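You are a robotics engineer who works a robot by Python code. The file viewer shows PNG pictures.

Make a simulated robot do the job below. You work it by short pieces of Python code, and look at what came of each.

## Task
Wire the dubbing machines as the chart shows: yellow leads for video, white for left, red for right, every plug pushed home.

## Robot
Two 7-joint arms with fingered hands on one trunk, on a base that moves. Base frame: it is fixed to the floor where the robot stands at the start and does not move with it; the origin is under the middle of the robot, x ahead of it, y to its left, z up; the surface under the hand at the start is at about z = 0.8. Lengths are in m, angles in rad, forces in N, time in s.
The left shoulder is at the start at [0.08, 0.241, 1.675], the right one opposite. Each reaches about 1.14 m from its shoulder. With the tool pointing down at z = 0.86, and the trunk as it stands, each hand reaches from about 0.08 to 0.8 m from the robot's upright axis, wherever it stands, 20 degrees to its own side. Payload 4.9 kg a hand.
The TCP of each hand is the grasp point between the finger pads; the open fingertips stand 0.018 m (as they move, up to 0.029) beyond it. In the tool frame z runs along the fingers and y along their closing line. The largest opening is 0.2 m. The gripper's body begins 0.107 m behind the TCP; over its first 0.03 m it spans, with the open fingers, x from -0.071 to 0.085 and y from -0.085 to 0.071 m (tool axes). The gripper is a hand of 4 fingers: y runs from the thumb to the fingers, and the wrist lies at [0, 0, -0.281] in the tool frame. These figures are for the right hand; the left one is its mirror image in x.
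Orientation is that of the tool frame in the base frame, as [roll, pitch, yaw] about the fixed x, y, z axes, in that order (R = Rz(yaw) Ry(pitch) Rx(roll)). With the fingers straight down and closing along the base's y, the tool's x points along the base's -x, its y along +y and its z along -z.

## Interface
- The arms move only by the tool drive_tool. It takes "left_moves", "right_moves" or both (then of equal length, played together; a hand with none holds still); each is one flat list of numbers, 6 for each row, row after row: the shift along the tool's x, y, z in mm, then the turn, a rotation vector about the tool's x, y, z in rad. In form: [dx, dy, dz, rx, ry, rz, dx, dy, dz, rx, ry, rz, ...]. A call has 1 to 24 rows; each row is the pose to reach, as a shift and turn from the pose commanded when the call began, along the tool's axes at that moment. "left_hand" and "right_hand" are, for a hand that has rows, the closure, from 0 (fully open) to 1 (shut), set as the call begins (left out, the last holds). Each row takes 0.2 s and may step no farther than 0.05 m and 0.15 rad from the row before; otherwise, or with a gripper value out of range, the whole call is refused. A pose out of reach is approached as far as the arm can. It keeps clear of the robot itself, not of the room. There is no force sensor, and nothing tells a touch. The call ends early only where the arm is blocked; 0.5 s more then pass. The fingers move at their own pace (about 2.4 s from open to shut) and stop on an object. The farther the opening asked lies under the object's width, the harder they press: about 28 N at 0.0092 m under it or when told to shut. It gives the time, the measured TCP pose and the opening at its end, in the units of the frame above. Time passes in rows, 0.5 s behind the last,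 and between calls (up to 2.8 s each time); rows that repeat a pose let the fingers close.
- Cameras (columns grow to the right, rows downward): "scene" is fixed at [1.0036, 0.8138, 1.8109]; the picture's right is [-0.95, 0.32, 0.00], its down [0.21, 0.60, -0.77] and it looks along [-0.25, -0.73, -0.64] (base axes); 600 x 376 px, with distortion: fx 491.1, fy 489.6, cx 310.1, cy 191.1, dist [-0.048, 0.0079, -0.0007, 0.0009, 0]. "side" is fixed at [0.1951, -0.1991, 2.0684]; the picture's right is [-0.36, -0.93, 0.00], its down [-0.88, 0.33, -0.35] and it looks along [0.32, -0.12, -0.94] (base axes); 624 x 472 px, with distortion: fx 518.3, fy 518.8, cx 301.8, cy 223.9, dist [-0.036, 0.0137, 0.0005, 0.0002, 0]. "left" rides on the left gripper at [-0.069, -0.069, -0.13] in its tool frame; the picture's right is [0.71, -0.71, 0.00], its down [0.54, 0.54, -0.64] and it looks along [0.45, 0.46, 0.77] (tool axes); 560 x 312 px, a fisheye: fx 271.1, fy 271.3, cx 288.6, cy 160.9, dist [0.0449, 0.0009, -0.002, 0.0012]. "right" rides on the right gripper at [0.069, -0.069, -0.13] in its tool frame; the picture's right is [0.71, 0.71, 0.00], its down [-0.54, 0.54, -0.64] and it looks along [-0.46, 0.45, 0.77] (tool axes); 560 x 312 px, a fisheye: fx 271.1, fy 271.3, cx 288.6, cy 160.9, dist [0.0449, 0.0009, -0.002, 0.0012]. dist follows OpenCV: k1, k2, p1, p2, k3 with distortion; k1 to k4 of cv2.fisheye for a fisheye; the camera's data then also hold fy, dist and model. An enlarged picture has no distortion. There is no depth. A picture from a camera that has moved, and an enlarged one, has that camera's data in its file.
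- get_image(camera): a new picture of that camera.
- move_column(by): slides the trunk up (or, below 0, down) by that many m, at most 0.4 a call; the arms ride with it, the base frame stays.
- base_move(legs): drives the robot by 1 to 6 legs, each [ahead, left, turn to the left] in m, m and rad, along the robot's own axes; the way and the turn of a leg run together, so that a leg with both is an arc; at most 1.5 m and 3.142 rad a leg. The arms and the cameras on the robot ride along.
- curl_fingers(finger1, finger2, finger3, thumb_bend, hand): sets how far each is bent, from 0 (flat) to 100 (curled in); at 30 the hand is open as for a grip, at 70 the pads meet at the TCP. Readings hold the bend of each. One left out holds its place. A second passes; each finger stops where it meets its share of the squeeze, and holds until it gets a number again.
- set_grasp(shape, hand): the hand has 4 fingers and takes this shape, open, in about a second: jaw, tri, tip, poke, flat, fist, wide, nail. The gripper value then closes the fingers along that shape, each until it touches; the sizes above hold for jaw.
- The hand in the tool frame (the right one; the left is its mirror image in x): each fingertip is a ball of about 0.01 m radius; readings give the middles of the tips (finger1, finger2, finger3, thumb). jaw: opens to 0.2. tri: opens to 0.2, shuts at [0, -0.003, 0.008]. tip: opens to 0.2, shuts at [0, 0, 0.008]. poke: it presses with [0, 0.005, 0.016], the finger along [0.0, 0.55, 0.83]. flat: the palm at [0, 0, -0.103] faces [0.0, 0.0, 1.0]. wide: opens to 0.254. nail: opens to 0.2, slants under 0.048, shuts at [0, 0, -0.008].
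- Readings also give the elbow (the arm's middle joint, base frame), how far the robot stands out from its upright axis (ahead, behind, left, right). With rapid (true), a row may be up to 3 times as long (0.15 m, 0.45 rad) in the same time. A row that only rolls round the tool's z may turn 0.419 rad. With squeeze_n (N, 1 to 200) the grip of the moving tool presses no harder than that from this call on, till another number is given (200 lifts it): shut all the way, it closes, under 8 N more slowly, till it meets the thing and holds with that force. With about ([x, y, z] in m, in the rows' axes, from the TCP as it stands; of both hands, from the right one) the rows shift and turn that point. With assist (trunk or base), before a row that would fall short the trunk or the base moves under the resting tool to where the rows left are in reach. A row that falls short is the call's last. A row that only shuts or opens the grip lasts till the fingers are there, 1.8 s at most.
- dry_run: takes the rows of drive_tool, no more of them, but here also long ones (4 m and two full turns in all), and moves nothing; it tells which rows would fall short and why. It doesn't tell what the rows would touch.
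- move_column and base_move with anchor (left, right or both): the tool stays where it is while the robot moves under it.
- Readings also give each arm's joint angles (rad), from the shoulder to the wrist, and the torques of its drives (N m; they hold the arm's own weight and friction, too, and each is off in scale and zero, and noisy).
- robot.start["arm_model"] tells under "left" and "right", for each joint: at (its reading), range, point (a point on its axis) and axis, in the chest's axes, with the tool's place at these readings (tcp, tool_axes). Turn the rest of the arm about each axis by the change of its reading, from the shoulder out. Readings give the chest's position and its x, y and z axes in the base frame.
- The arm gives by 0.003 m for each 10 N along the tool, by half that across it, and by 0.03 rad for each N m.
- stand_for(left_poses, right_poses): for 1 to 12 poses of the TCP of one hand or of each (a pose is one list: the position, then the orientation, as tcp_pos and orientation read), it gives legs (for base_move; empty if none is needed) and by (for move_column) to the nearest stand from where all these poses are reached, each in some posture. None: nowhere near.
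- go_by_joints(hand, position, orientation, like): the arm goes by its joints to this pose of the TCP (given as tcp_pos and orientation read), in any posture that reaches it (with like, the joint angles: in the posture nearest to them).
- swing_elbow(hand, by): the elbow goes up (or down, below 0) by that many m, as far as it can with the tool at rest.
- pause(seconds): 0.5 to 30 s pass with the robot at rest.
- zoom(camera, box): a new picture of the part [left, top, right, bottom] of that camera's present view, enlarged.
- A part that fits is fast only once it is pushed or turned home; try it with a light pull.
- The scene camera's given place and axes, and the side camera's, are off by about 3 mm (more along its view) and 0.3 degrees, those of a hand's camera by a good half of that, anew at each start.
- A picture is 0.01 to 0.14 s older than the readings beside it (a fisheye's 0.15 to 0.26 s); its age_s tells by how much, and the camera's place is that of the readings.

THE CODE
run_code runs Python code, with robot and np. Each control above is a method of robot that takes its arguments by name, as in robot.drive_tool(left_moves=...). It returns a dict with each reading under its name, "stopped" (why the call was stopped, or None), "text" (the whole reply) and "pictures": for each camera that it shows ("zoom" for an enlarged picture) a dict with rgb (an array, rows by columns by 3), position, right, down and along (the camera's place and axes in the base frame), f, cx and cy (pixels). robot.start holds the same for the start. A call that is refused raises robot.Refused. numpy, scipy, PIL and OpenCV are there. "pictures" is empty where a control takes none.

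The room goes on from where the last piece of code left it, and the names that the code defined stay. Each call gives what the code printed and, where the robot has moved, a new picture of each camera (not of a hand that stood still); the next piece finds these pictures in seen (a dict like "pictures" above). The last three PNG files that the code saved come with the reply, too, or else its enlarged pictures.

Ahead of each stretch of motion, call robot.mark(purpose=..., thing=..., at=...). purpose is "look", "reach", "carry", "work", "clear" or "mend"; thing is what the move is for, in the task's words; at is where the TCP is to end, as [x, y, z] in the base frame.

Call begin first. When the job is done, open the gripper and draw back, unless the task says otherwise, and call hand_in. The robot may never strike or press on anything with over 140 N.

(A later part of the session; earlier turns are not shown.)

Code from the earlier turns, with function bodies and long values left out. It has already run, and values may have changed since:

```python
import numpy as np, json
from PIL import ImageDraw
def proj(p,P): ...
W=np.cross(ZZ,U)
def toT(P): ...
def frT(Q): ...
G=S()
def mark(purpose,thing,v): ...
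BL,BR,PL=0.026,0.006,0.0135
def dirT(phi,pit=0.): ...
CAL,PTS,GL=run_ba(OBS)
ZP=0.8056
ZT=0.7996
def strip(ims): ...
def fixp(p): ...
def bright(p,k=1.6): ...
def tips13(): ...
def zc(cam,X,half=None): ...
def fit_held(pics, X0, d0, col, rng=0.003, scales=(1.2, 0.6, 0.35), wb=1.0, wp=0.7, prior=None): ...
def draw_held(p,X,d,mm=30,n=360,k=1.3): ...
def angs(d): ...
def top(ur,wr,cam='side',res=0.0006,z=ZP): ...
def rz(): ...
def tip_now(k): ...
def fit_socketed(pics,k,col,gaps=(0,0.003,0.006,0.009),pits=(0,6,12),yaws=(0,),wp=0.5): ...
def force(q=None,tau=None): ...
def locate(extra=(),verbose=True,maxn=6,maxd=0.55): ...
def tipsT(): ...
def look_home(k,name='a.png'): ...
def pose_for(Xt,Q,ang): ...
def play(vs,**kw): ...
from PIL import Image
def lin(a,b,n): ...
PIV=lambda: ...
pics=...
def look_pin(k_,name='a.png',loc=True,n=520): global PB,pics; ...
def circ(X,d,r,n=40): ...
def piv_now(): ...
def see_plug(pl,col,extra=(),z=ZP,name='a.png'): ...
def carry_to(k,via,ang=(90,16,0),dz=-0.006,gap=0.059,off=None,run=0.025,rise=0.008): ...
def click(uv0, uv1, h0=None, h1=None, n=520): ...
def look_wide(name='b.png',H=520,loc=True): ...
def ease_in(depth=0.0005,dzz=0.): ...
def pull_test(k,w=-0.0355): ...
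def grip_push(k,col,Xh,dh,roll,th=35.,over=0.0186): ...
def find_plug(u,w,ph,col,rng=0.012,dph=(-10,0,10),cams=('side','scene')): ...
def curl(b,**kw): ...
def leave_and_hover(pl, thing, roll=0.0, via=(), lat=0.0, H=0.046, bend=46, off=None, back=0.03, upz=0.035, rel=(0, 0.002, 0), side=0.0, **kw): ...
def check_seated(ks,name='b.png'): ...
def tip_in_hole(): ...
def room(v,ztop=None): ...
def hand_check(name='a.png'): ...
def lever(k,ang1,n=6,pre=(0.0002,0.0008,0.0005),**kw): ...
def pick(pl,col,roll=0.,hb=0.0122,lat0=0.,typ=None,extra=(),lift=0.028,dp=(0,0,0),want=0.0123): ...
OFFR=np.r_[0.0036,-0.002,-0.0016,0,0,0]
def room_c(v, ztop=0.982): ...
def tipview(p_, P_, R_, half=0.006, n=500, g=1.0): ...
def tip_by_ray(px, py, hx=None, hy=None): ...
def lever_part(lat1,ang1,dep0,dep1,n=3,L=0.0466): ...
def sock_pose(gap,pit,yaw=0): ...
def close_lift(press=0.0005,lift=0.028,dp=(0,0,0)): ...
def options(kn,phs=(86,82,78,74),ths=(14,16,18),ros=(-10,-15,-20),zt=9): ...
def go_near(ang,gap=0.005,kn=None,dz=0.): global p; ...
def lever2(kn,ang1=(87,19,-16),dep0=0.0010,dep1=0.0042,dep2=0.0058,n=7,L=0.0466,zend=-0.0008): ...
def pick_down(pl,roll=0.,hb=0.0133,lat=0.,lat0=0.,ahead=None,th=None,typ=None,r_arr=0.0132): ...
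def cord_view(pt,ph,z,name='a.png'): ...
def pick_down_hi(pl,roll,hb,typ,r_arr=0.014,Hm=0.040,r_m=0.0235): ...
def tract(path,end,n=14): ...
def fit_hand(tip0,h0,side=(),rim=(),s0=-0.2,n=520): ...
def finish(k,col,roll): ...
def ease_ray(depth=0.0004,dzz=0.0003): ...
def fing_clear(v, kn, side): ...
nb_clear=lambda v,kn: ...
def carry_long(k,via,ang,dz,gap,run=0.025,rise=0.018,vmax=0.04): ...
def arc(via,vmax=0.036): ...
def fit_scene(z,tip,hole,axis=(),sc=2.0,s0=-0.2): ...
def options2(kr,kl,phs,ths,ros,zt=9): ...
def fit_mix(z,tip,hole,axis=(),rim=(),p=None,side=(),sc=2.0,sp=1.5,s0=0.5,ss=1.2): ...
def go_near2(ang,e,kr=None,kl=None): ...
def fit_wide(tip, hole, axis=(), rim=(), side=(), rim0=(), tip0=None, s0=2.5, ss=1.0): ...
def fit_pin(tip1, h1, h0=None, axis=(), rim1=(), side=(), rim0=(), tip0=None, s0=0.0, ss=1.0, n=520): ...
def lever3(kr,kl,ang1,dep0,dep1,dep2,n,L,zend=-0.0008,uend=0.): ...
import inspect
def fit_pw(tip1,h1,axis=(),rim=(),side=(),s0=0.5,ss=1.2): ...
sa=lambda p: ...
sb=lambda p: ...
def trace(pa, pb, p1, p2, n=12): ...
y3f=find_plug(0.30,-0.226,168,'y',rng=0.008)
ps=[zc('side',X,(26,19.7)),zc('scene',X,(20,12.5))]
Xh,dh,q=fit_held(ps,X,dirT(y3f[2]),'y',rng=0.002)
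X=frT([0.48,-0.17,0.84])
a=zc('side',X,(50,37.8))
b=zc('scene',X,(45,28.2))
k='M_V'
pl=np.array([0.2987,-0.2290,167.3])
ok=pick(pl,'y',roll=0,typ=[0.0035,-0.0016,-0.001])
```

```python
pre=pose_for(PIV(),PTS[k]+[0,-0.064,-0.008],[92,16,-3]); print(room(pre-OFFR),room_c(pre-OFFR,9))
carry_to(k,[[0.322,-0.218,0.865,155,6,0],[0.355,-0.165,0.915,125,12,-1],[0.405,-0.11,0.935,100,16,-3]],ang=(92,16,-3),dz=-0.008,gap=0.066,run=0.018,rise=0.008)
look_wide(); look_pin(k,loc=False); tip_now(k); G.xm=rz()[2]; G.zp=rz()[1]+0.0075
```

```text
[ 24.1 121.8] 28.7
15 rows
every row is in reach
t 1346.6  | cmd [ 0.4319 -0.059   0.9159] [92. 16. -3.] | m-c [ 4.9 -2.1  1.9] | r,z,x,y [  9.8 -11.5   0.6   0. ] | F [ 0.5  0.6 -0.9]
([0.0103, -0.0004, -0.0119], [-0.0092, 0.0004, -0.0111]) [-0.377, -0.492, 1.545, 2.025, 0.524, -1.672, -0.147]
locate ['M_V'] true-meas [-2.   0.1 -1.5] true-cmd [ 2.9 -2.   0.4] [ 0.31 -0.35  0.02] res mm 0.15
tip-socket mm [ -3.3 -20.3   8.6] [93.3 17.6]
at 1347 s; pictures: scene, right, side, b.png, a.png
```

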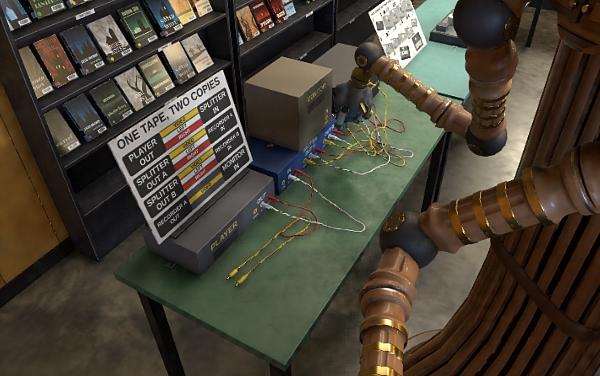

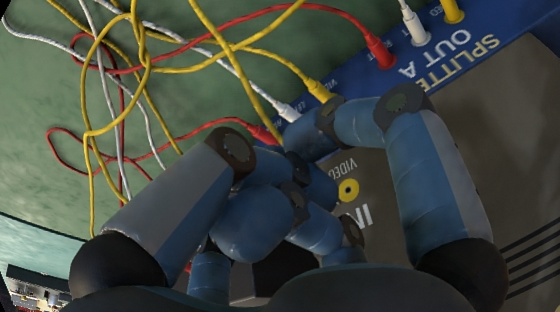

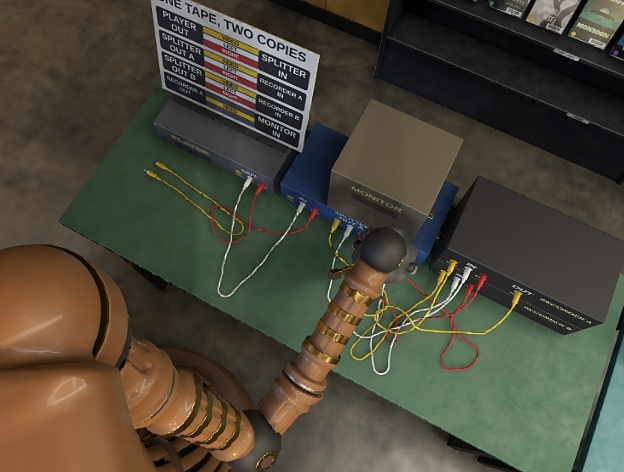

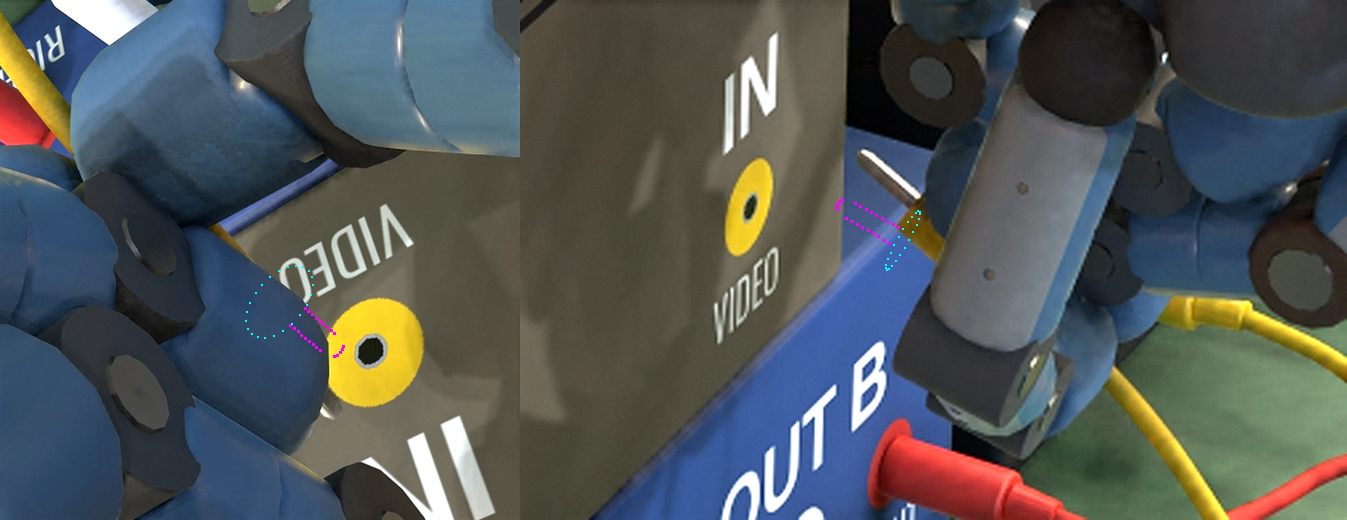

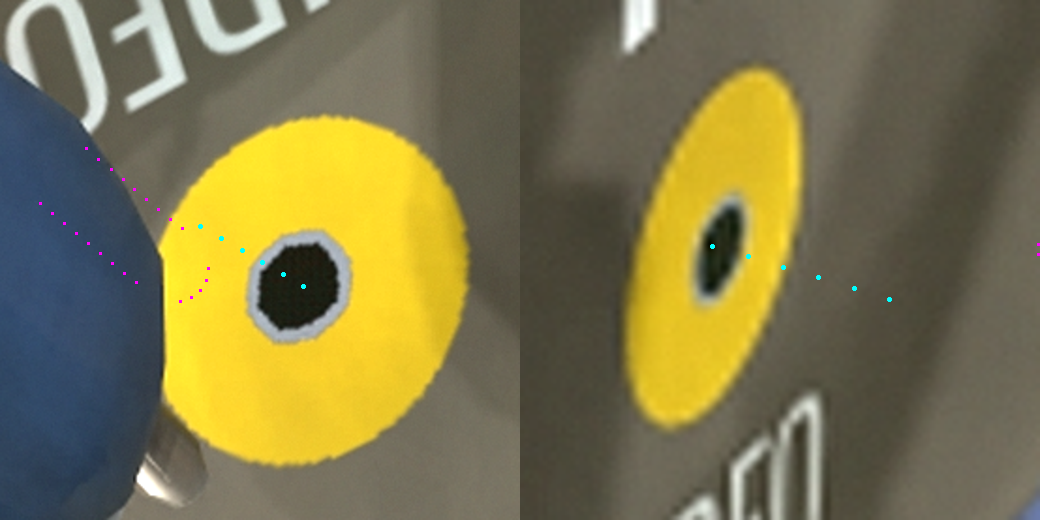

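```python
I=Image.open('b.png'); I.crop((830,130,970,270)).resize((840,840),Image.LANCZOS).save('c.png')
uv=(np.array([174,472.])-np.array([299,286.]))/PB[0][1]+proj(pics[0],frT(PTS[k]))[0]
def ray_of(p,uv):
    r=np.array(p['along'])+np.array(p['right'])*(uv[0]-p['cx'])/p['f']+np.array(p['down'])*(uv[1]-p['cy'])/p['f']; return np.array(p['position']),r/np.linalg.norm(r)
o,r=ray_of(pics[0],uv); t0=(proj(G.wide[0],o+r*0.14)[0]+0.5)*520/G.wide[0]['rgb'].shape[0]; print(t0)
fit_wide((865,158),(750,207),axis=[(890,181),(912,201)],tip0=t0,side=[(219,225),(232,240)],s0=1.0,ss=1.5)
options2(None,None,(90,96),(12,14,16),(0,-3),9)
look_wide(loc=False)
```

```text
[333.5632 409.6756]
fit [ 2.  13.4 -1.4 -0.6 -0.3] res [-0.7  0.1 -0.4 -0.5  0.6  1.4 -0.3 -0.8] sphere-socket [ -1.5 -23.8  18.3] world [92.5 29.1] pivot [ -0.2 -66.   -5.6]
90 12 0 entry 25.1 [88.8 25.1] R  L  room [ -4.9 110.3] -1.0
90 12 -3 entry 25.1 [90.2 25.1] R  L  room [ -4.9 108.2] -0.9
90 14 0 entry 27.1 [88.8 27.1] R  L  room [ -1.6 108.4] 2.6
90 14 -3 entry 27.1 [90.3 27.1] R  L  room [ -1.6 106.3] 2.7
90 16 0 entry 29.1 [88.8 29.1] R  L  room [  1.7 106.4] 6.2
90 16 -3 entry 29.1 [90.5 29.1] R  L  room [  1.7 104.3] 6.2
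96 12 0 entry 25.5 [94.8 25.1] R  L  room [ -5.2 110.3] -0.9
96 12 -3 entry 25.8 [96.2 25.1] R  L  room [ -4.6 108.2] -0.3
96 14 0 entry 27.5 [94.8 27.1] R  L  room [ -1.9 108.4] 2.7
96 14 -3 entry 27.8 [96.3 27.1] R  L  room [ -1.4 106.3] 3.2
96 16 0 entry 29.4 [94.8 29.1] R  L  room [  1.4 106.4] 6.2
96 16 -3 entry 29.7 [96.5 29.1] R  L  room [  1.9 104.3] 6.8
at 1347 s; pictures: c.png, b.png
```

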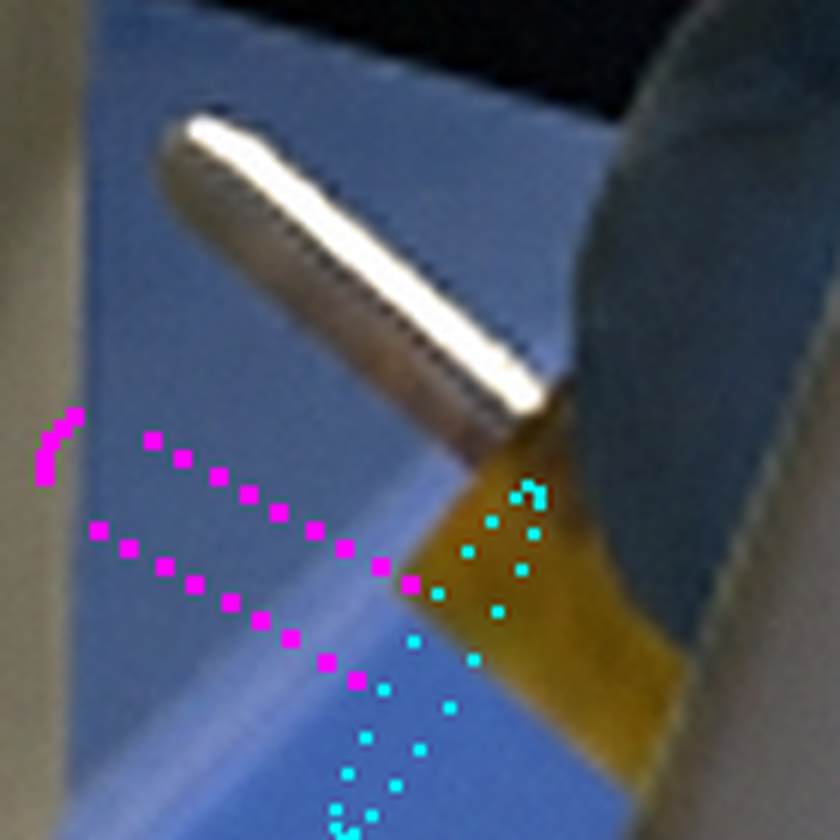

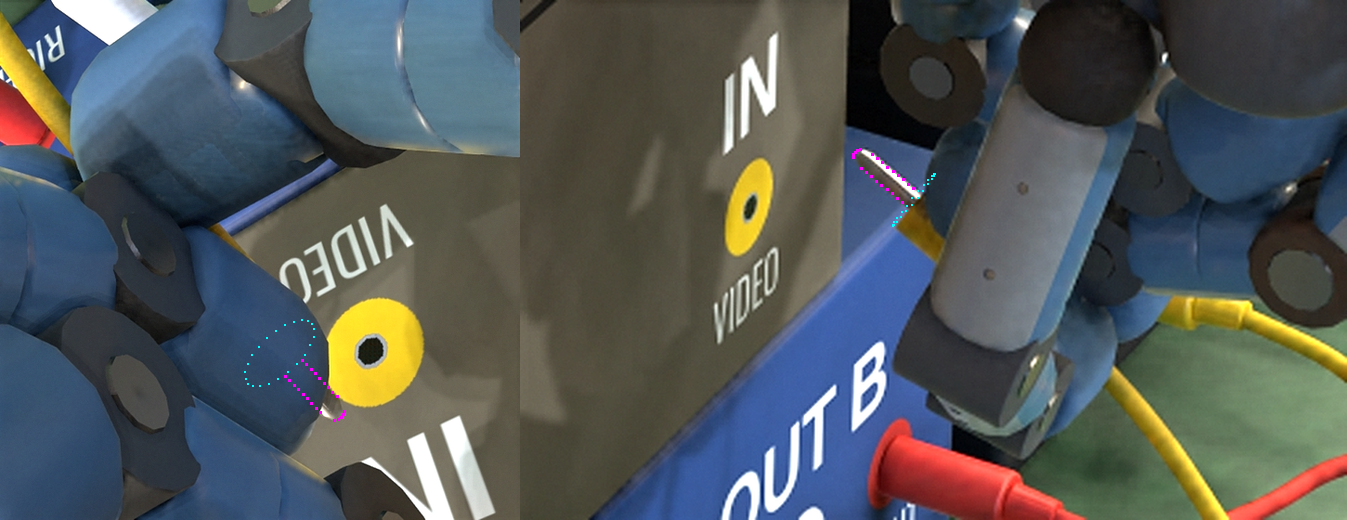

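```python
go_near2((91,15.5,-2),[0,-0.0045,0])
```

```text
[(0, 0), (0, 0), (0, 0), (0, 0), (0, 0), (0, 0), (0, 0), (0, 0)] room [  6.  105.5]
t 1348.7  | cmd [ 0.4321 -0.04    0.898 ] [91.  15.5 -2. ] | m-c [2.6 0.2 0.8] | r,z,x,y [  9.7 -11.2   0.5   0.6] | F [ 0.5  0.5 -0.5]
([0.0102, 0.0009, -0.0112], [-0.0092, 0.0004, -0.0111])
locate ['M_V'] true-meas [ 0.6 -0.8 -1. ] true-cmd [ 3.1 -0.6 -0.2] [ 0.02  0.17 -0.29] res mm 0.09
tip-socket mm [ 0.3 -2.   0.5] [90.8 29.1]
at 1349 s; pictures: scene, right, side, b.png, a.png
```

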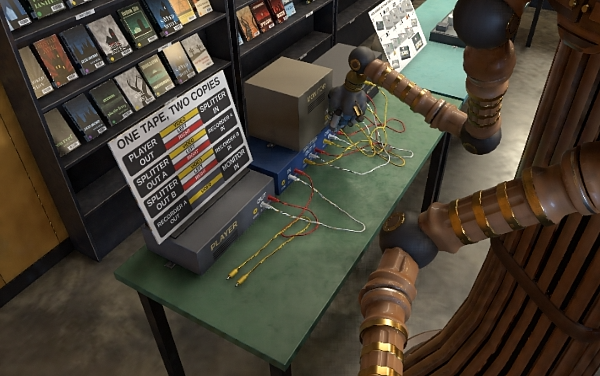

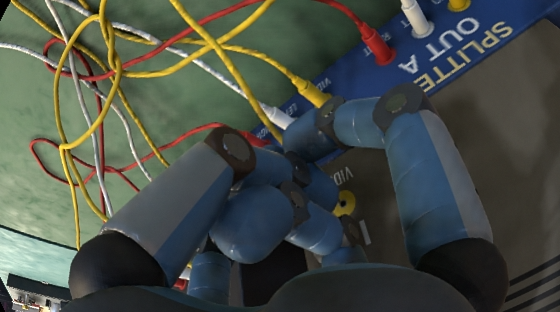

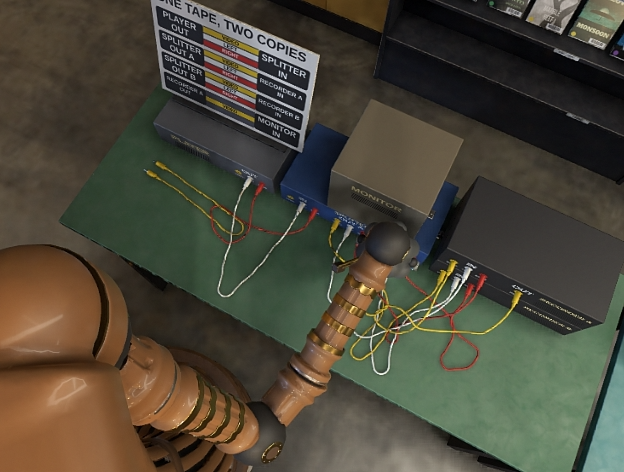

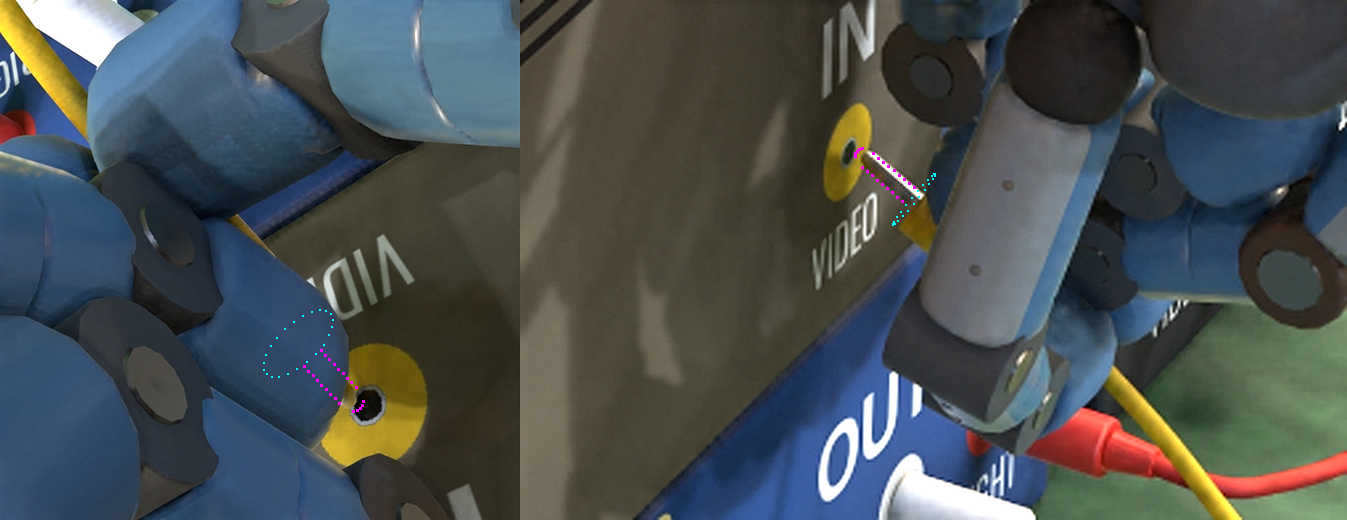

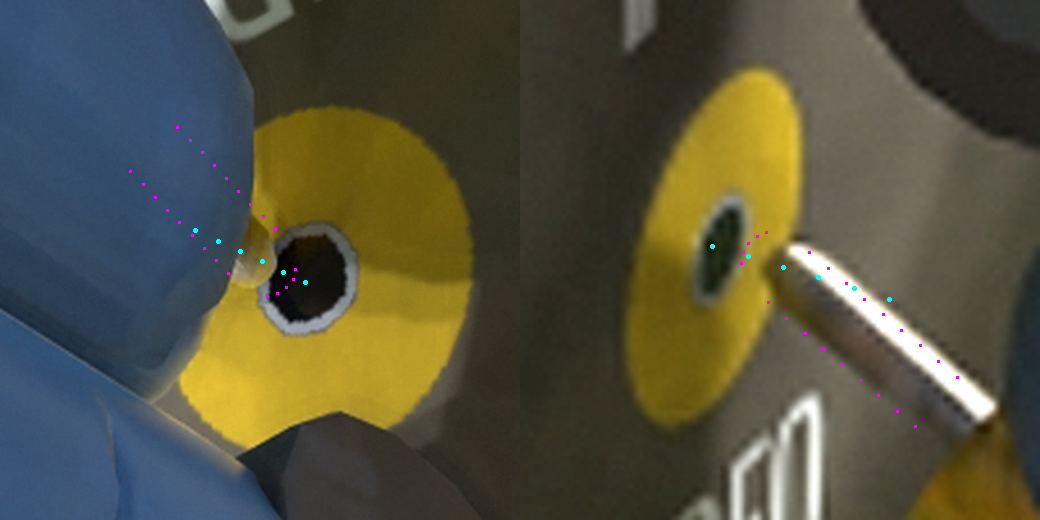

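```python
click((243,256),(798,276),(308,279),(720,248)); print(np.round(G.e_s*1000,1))
if abs(G.e_s[0])<0.003 and abs(G.e_s[2])<0.003:
    ease_in(0.0004,dzz=0.0); print(tips13()); look_wide(); look_pin(k,loc=False); print(np.round(piv_now()*1000,1))
```

```text
res mm [ 0.01 -0.12  0.01 -0.11]
sphere-socket [ 1.2 -3.8 -0.9] slide,pitch,yaw [ 1.4 13.3 -3.1] world [88.8 29. ]
[ 1.2 -3.8 -0.9]
t 1349.8  | cmd [ 0.431  -0.0357  0.8989] [91.  15.5 -2. ] | m-c [ 4.   0.7 -0.6] | r,z,x,y [  9.7 -11.2   0.5   0.6] | F [ 0.5  0.2 -0.8]
([0.0102, 0.0009, -0.0112], [-0.0092, 0.0004, -0.0111])
locate ['M_V'] true-meas [ 0.8 -0.7 -0.5] true-cmd [ 4.8  0.  -1.1] [ 0.01  0.18 -0.17] res mm 0.08
[  0.8 -40.8 -24.1]
at 1350 s; pictures: scene, right, side, b.png, a.png
```

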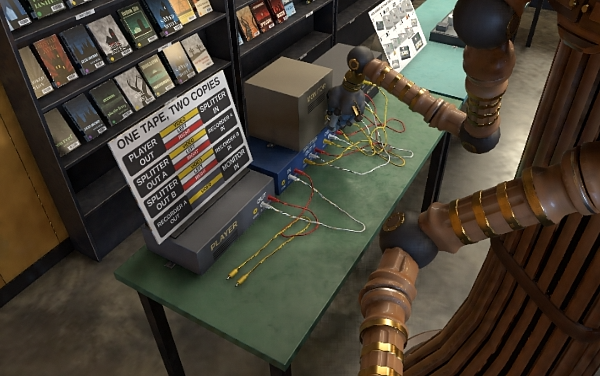

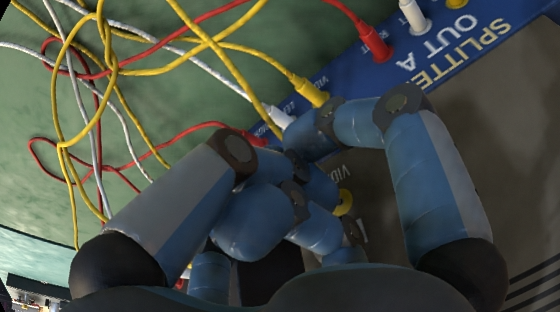

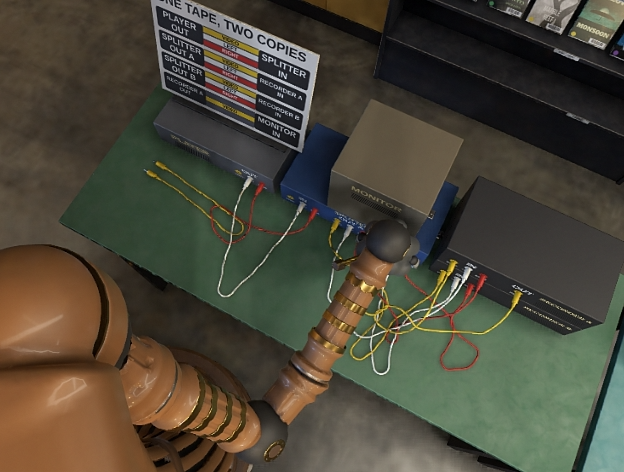

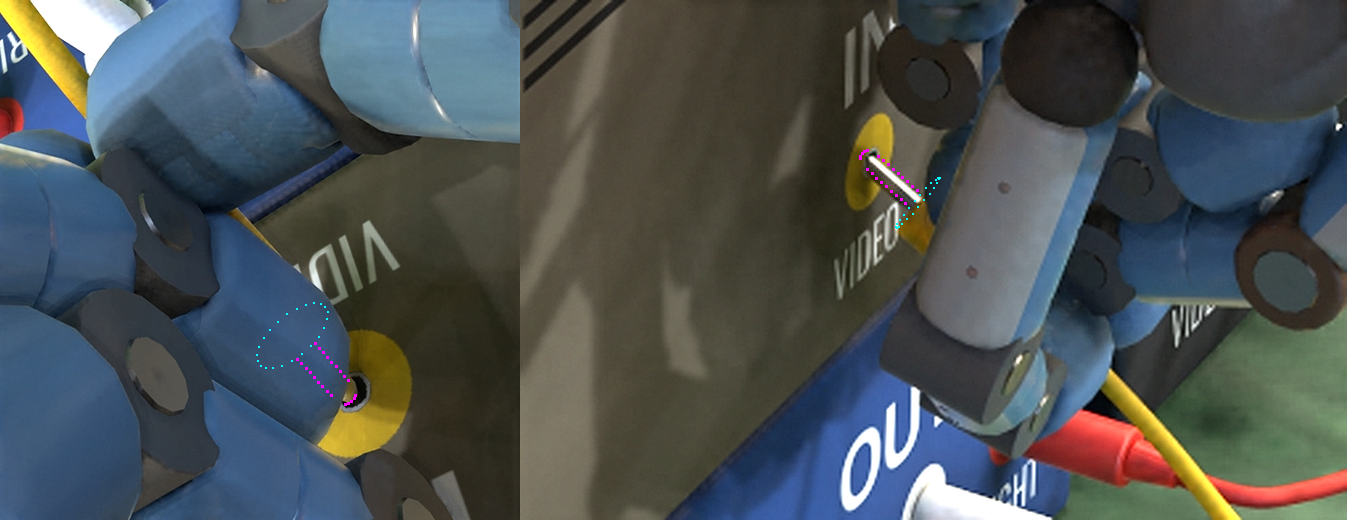

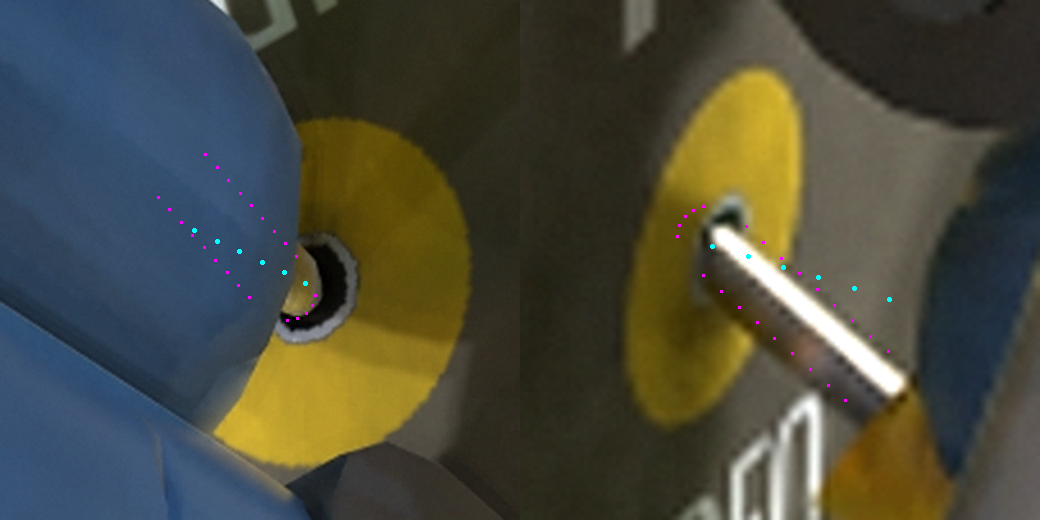

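```python
lever3(None,None,(90,20,-4),0.0006,0.0042,0.006,7,0.0466); look_wide(loc=False)
```

```text
pivot [  0.9 -40.8 -24. ] depth now -0.8
[(0, 0, -1.0), (0, 0, 1.7), (0, 0, 4.0), (0, 0, 6.0), (0, 0, 7.7), (0, 0, 9.2), (0, 0, 10.5), (0, 0, 11.5), (0, 0, 10.6), (0, 0, 9.7)]
t 1352.3  | cmd [ 0.4302 -0.0353  0.9223] [90. 20. -4.] | m-c [ 2.5 -2.7 -0.4] | r,z,x,y [ 11.  -11.3  -0.1  -0.9] | F [ 0.3  2.3 -1.1]
([0.0108, -0.0007, -0.0109], [-0.0111, -0.0011, -0.0117])
locate ['M_V'] true-meas [ 0.2 -0.2 -0.1] true-cmd [ 2.8 -2.9 -0.5] [ 0.04 -0.03  0.16] res mm 0.02
pivot [ -2.1 -43.5  -0.2]
at 1352 s; pictures: scene, right, side, a.png, b.png
```

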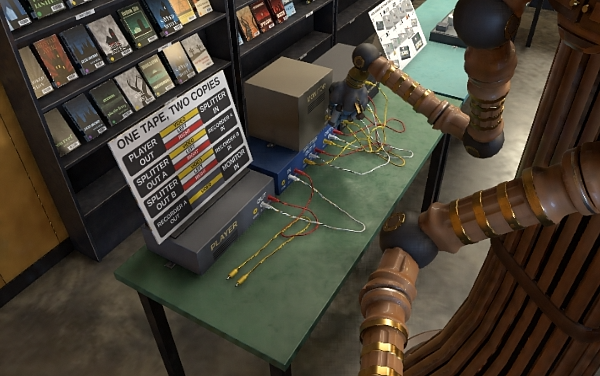

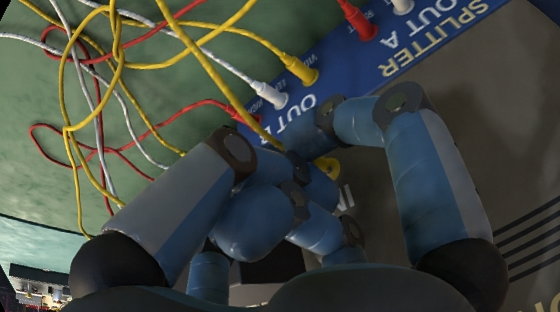

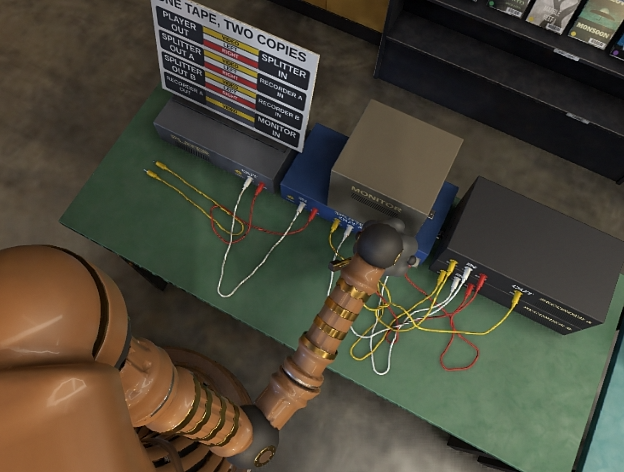

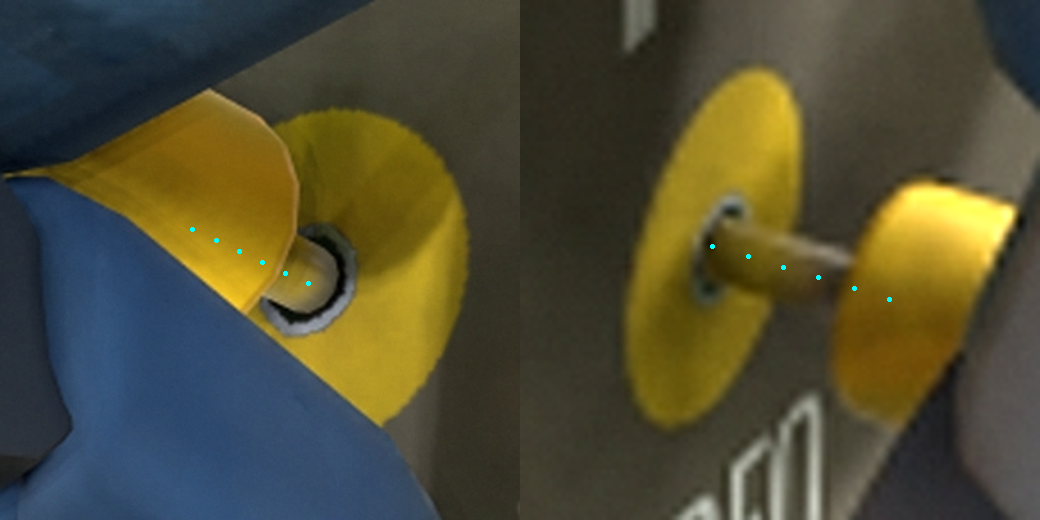

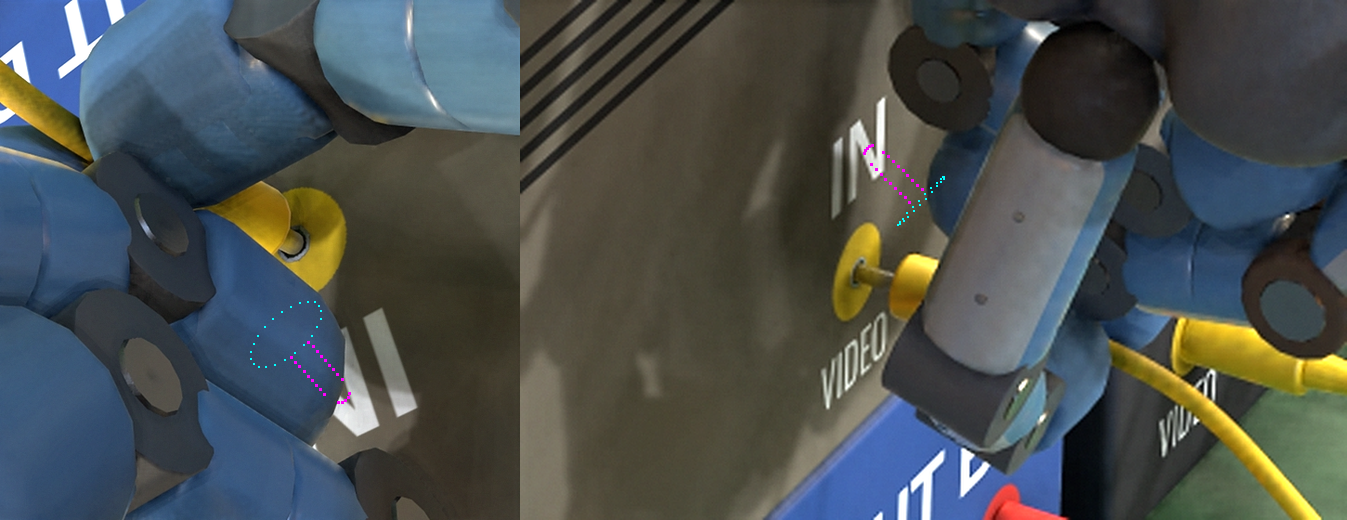

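```python
print(finish(k,'y',-6))
```

```text
t 1354.2  | cmd [ 0.4315 -0.0399  0.943 ] [90. 32. -6.] | m-c [ 2.  -2.2  0. ] | r,z,x,y [  9.  -11.8  -0.1  -0.4] | F [ 0.2  0.7 -1.4]
curl 65.5 t 1355.5  | cmd [ 0.4315 -0.0399  0.943 ] [90. 32. -6.] | m-c [ 1.9 -2.1 -0.1] | r,z,x,y [16.   1.8  0.8  0.3] | F [ 0.1  0.6 -1. ]
[[0.0168, 0.0003, 0.0013], [0.0002, -0.0242, -0.0709], [-0.0152, 0.0003, 0.0024], [0.0006, 0.0232, -0.0268]]
locate [] true-meas [0. 0. 0.] true-cmd [ 1.9 -2.1 -0.1] [-0.12  0.06  0.04] res mm None
gap mm 10.7 pitch 13.1 yaw 1.2 score 0.20
relief in tool [  1.2 -12.   32.7] tips [-0.0022 -0.049   0.0225]
grip at [  0.9 -42.8 -10.5]
t 1357.4  | cmd [ 0.4332 -0.0367  0.9147] [91.2 37.  -6. ] | m-c [ 1.9 -1.6  0.5] | r,z,x,y [22.1  7.5  0.   0. ] | F [ 0.1  0.  -0.6]
locate ['M_V'] true-meas [ 1.3 -0.7 -0.2] true-cmd [ 3.2 -2.3  0.3] [-0.13 -0.18 -0.13] res mm 0.09
miss [-1.3  0.2  0.2]
curl 70 t 1358.6  | cmd [ 0.4332 -0.0367  0.9147] [91.2 37.  -6. ] | m-c [ 1.8 -2.2  0.7] | r,z,x,y [10.   9.8 -1.2 -0.6] | F [0.6 1.6 0.2]
curl 100 t 1359.5  | cmd [ 0.4332 -0.0367  0.9147] [91.2 37.  -6. ] | m-c [ 1.8 -1.8  0.6] | r,z,x,y [9.9 8.2 0.4 0.2] | F [ 0.3  1.2 -0.2]
([0.0102, 0.0001, 0.0075], [-0.0095, 0.0003, 0.009])
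t 1361.1  | cmd [ 0.4309 -0.0243  0.9284] [90. 35. -6.] | m-c [ 4.4 -5.7 -1.5] | r,z,x,y [ 8.4  8.2 -0.3 -4.9] | F [ 0.2 10.8  1.8]
([0.0081, -0.0053, 0.0088], [-0.0087, -0.0045, 0.0076])
locate ['M_V'] true-meas [ 0.5 -0.2 -0. ] true-cmd [ 4.9 -6.  -1.6] [-0.07 -0.25 -0.13] res mm 0.04
balls [  2.1 -38.2  -1.8]
STOP
locate ['M_V'] true-meas [ 0.5 -0.2 -0. ] true-cmd [ 4.9 -6.  -1.6] [-0.07 -0.25 -0.13] res mm 0.04
False
at 1361 s; pictures: scene, right, side, a.png
```

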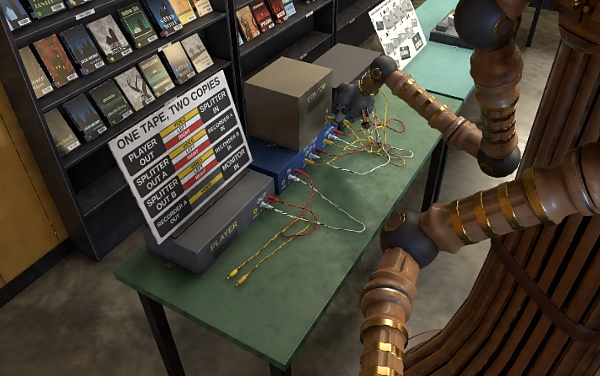

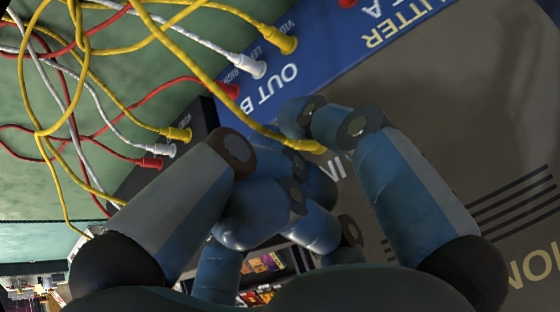

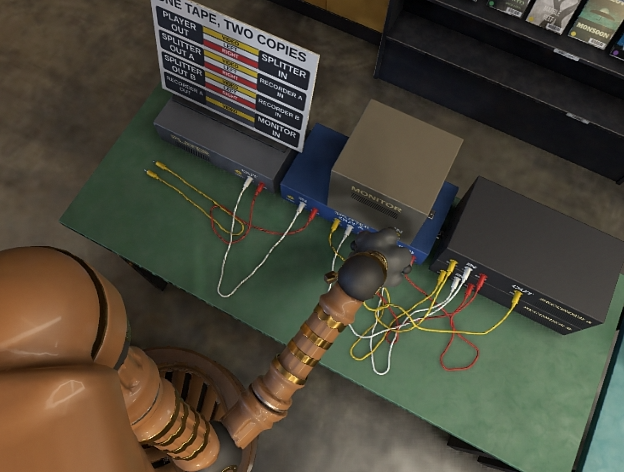

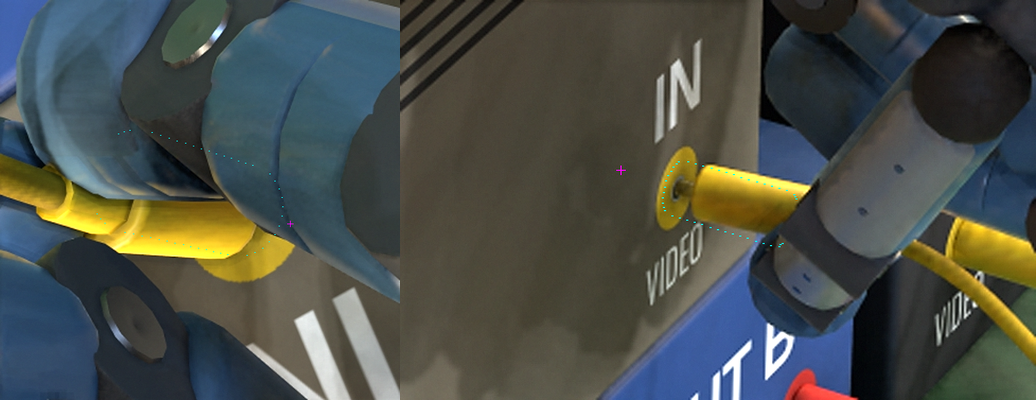

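```python
S=frT(PTS[k]); p=fixp(zc('right',S-W*0.02,(35,35))); z=zc('scene',S-W*0.015,(13,8.15))
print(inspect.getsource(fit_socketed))
Xh,dh=fit_socketed([p,z],k,'y',gaps=(0.004,0.006,0.008),pits=(-6,-3,0,3),yaws=(-3,0,3))
strip([draw_held(a,Xh,dh,mm=45,n=520,k=1.3) for a in (p,z)]).save('a.png')
print('relief',np.round((toT(Xh-dh*0.0205)-PTS[k])*1000,1),'balls',np.round((np.mean(tipsT(),0)+[0,0,ZT]-PTS[k])*1000,1))
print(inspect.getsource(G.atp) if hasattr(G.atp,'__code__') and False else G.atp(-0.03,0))
import dis; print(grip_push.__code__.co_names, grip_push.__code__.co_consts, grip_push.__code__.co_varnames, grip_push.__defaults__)
```

```text
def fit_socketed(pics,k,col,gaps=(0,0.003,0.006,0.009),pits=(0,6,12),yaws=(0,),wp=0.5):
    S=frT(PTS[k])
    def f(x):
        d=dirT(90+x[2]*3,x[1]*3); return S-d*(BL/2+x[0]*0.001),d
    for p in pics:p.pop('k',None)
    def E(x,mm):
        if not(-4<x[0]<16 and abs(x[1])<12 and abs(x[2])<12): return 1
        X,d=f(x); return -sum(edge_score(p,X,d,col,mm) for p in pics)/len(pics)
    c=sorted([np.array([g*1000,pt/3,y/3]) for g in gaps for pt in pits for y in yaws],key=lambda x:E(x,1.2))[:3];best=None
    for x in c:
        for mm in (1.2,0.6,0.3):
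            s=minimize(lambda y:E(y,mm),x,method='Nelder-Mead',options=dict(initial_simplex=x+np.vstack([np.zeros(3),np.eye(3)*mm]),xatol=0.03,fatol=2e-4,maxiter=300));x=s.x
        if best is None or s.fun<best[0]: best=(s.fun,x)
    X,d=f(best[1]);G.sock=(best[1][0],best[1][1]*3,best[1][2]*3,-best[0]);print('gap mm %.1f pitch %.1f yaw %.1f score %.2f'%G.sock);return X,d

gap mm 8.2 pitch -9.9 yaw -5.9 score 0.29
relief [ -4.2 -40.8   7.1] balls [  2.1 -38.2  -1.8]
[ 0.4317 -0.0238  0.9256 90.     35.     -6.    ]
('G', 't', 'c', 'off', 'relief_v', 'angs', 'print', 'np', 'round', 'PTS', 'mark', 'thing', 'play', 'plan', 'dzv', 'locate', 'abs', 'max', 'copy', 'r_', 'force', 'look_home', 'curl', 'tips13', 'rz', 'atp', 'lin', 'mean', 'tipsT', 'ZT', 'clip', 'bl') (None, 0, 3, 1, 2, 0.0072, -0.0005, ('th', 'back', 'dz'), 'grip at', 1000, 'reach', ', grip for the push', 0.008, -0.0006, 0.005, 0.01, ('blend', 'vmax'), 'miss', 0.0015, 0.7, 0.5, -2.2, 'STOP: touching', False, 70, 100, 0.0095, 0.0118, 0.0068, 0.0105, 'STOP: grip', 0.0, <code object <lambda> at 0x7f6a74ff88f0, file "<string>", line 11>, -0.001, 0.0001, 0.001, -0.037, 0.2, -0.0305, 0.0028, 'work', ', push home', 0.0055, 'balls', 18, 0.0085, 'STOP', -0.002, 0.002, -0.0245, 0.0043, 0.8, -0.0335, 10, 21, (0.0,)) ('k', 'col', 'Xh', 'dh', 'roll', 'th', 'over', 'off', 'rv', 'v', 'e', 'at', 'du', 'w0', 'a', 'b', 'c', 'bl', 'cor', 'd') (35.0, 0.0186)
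at 1361 s; pictures: a.png
```

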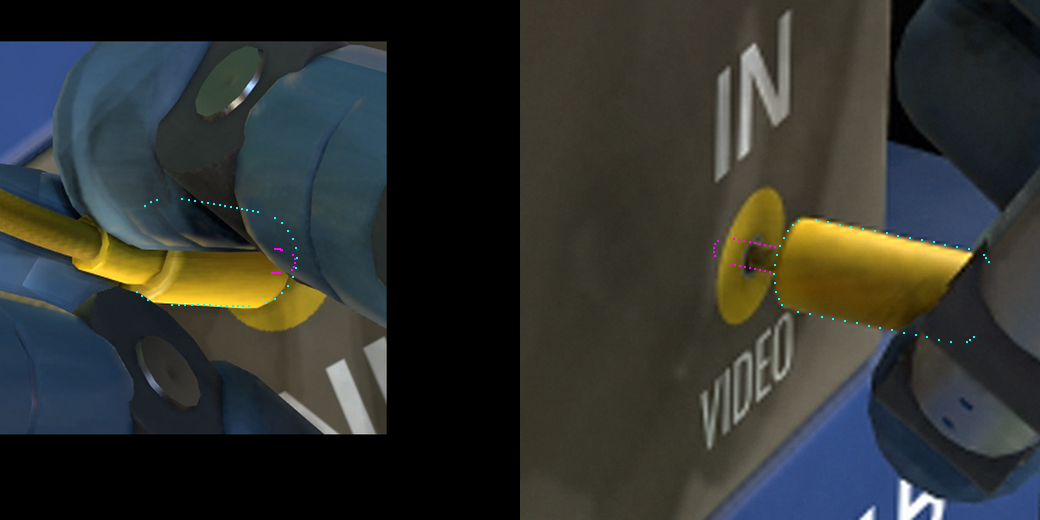

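```python
v=G.c.copy(); v[1]-=0.0085; v[0]-=0.0012
mark('mend',G.thing+', grip for the push',v); play(lin(G.c,v,2),squeeze_n=200); curl(66); print(tips13())
locate(); S=frT(PTS[k]); p=fixp(zc('right',S-W*0.025,(35,35))); z=zc('scene',S-W*0.015,(13,8.15))
Xh,dh=fit_socketed([p,z],k,'y',gaps=(0.004,0.006,0.008),pits=(-3,0,3,6),yaws=(-3,0,3))
strip([draw_held(a,Xh,dh,mm=45,n=520,k=1.3) for a in (p,z)]).save('a.png')
print('relief',np.round((toT(Xh-dh*0.0205)-PTS[k])*1000,1),'balls',np.round((np.mean(tipsT(),0)+[0,0,ZT]-PTS[k])*1000,1))
I=Image.fromarray(bright(p,1.5)['rgb']); dr=ImageDraw.Draw(I)
for t,r_ in ((0,BR),(0,0.0042),(0.0105,0.0032)):
    for a,b in proj(p,circ(Xh-dh*(BL/2+t),dh,r_,20)): dr.rectangle([a-1,b-1,a+1,b+1],fill='cyan')
I.save('b.png')
```

```text
t 1361.8  | cmd [ 0.4297 -0.0328  0.9284] [90. 35. -6.] | m-c [ 4.  -0.7 -1. ] | r,z,x,y [ 9.   8.1  0.1 -2.2] | F [-1.9  1.1  4. ]
curl 66 t 1363.0  | cmd [ 0.4297 -0.0328  0.9284] [90. 35. -6.] | m-c [ 2.6 -1.7 -2.3] | r,z,x,y [19.6  8.  -0.1 -0.4] | F [ 0.2 -0.  -0.3]
([0.0195, -0.001, 0.0077], [-0.0197, 0.0003, 0.0082])
locate ['M_V'] true-meas [0.8 0.1 1.3] true-cmd [ 3.3 -1.6 -1. ] [-0.13  0.05  0.1 ] res mm 0.1
gap mm 7.1 pitch 1.3 yaw -2.6 score 0.42
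relief [ -1.9 -40.6  -0.9] balls [ -1.1 -38.7   1.5]
at 1363 s; pictures: scene, right, side, a.png, b.png
```

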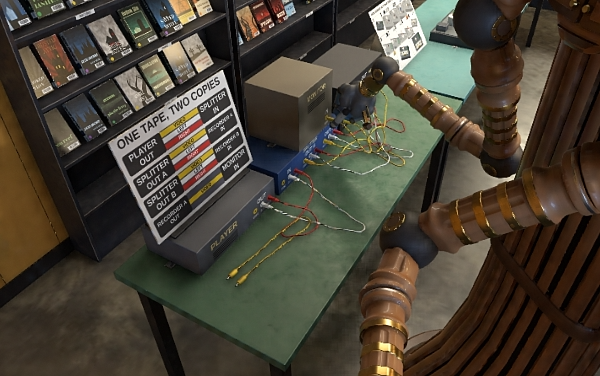

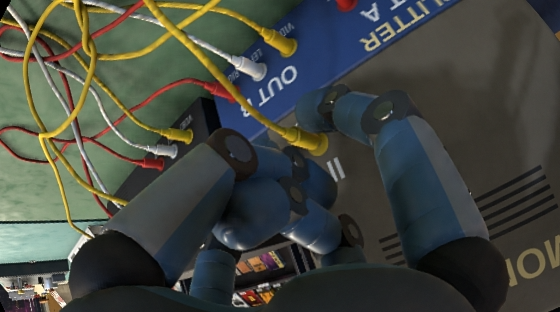

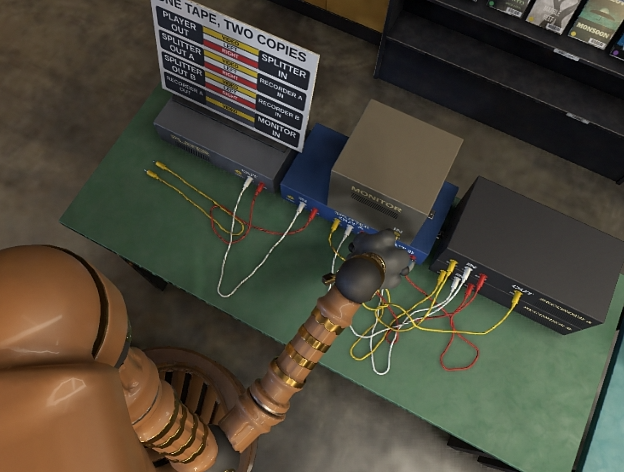

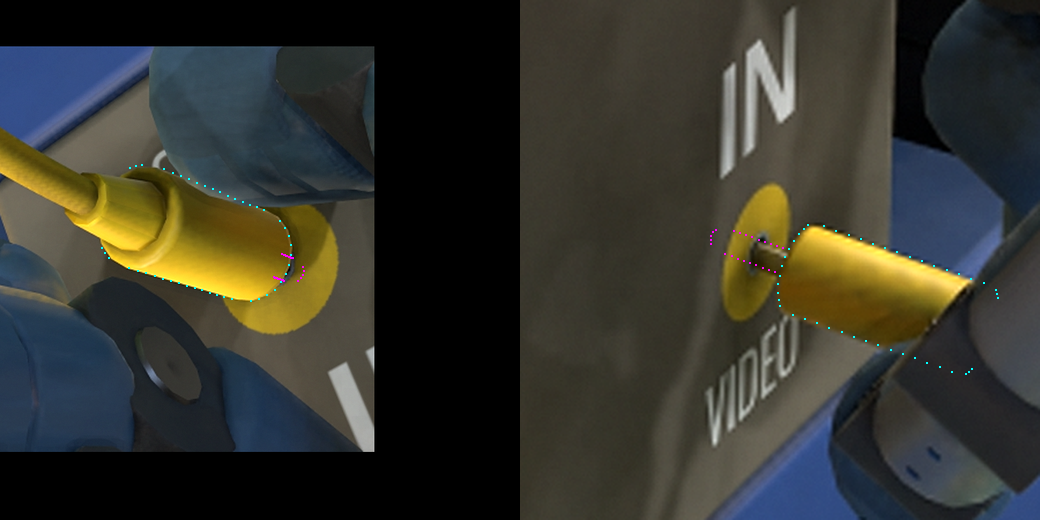

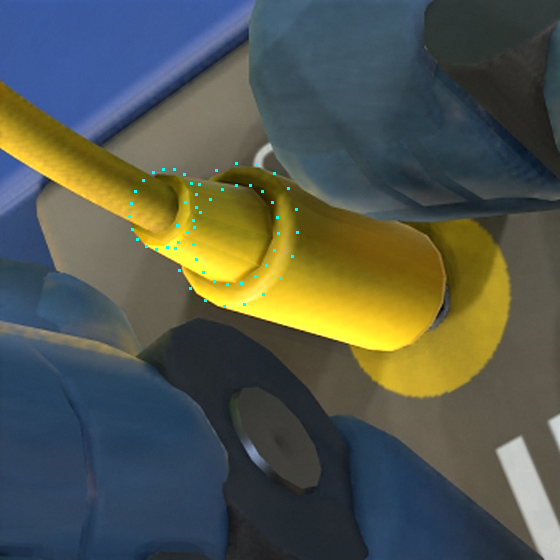

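```python
v=G.c.copy(); v[:3]+=[-0.0006,-0.0018,-0.0018]
mark('reach',G.thing+', grip for the push',v); play([v]); curl(70); curl(100); print(tips13())
if 0.0095<rz()[0]<0.0118 and 0.0068<rz()[1]<0.0105:
    b=np.array([0.4305,-0.0215,0.9290,90,35,-6.]); mark('work',G.thing+', push home',b); play(lin(G.c,b,5)); print(tips13())
    locate(); bl=np.mean(tipsT(),0)+[0,0,ZT]-PTS[k]; print('balls',np.round(bl*1000,1))
    if force()[1]<18 and rz()[0]>0.0085:
        c=np.array([0.4305-np.clip(bl[0],-0.002,0.002)*0.8,-0.0130,0.9310-np.clip(bl[2],-0.002,0.002)*0.5,90,35,-6.]); play(lin(G.c,c,4)); print(tips13())
        locate(); bl=np.mean(tipsT(),0)+[0,0,ZT]-PTS[k]; print('balls',np.round(bl*1000,1))
        if bl[1]>-0.0335 and 10<force()[1]<21: pull_test(k,w=-0.0368)
        else: look_home(k)
    else: look_home(k)
else: look_home(k)
```

```text
t 1363.7  | cmd [ 0.4291 -0.0346  0.9266] [90. 35. -6.] | m-c [ 2.1 -1.   0.9] | r,z,x,y [19.8  8.2  0.2 -0.1] | F [ 0.   0.5 -1.1]
curl 70 t 1365.0  | cmd [ 0.4291 -0.0346  0.9266] [90. 35. -6.] | m-c [ 3.3 -2.8 -0.4] | r,z,x,y [10.4  9.6 -0.6 -0.4] | F [ 0.8  3.3 -2.5]
curl 100 t 1365.9  | cmd [ 0.4291 -0.0346  0.9266] [90. 35. -6.] | m-c [ 3.2 -2.7 -0.4] | r,z,x,y [10.2  9.  -1.   0.8] | F [ 0.8  1.8 -2.3]
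([0.0093, 0.0006, 0.0092], [-0.0112, 0.001, 0.0088])
t 1367.4  | cmd [ 0.4305 -0.0215  0.929 ] [90. 35. -6.] | m-c [ 3.7 -8.   0.6] | r,z,x,y [ 9.5  8.5 -0.8 -5.6] | F [ 2.7 13.2 -1.5]
([0.0087, -0.0056, 0.0075], [-0.0103, -0.0057, 0.0095])
locate ['M_V'] true-meas [ 0.1 -0.2 -0.3] true-cmd [ 3.8 -8.2  0.2] [-0.3  -0.36 -0.07] res mm 0.03
balls [  1.1 -38.   -0. ]
t 1368.6  | cmd [ 0.4296 -0.013   0.931 ] [90. 35. -6.] | m-c [  4.7 -11.    0. ] | r,z,x,y [ 10.3   8.1  -1.  -10.8] | F [ 1.1 23.8 -2. ]
([0.0093, -0.011, 0.0083], [-0.0113, -0.0107, 0.0079])
locate ['M_V'] true-meas [0.1 0.  0.1] true-cmd [  4.8 -11.    0.2] [-0.18 -0.76 -0.02] res mm 0.02
balls [  1.8 -36.9  -0.6]
locate ['M_V'] true-meas [0.1 0.  0.1] true-cmd [  4.8 -11.    0.2] [-0.18 -0.76 -0.02] res mm 0.02
at 1369 s; pictures: scene, right, side, a.png
```

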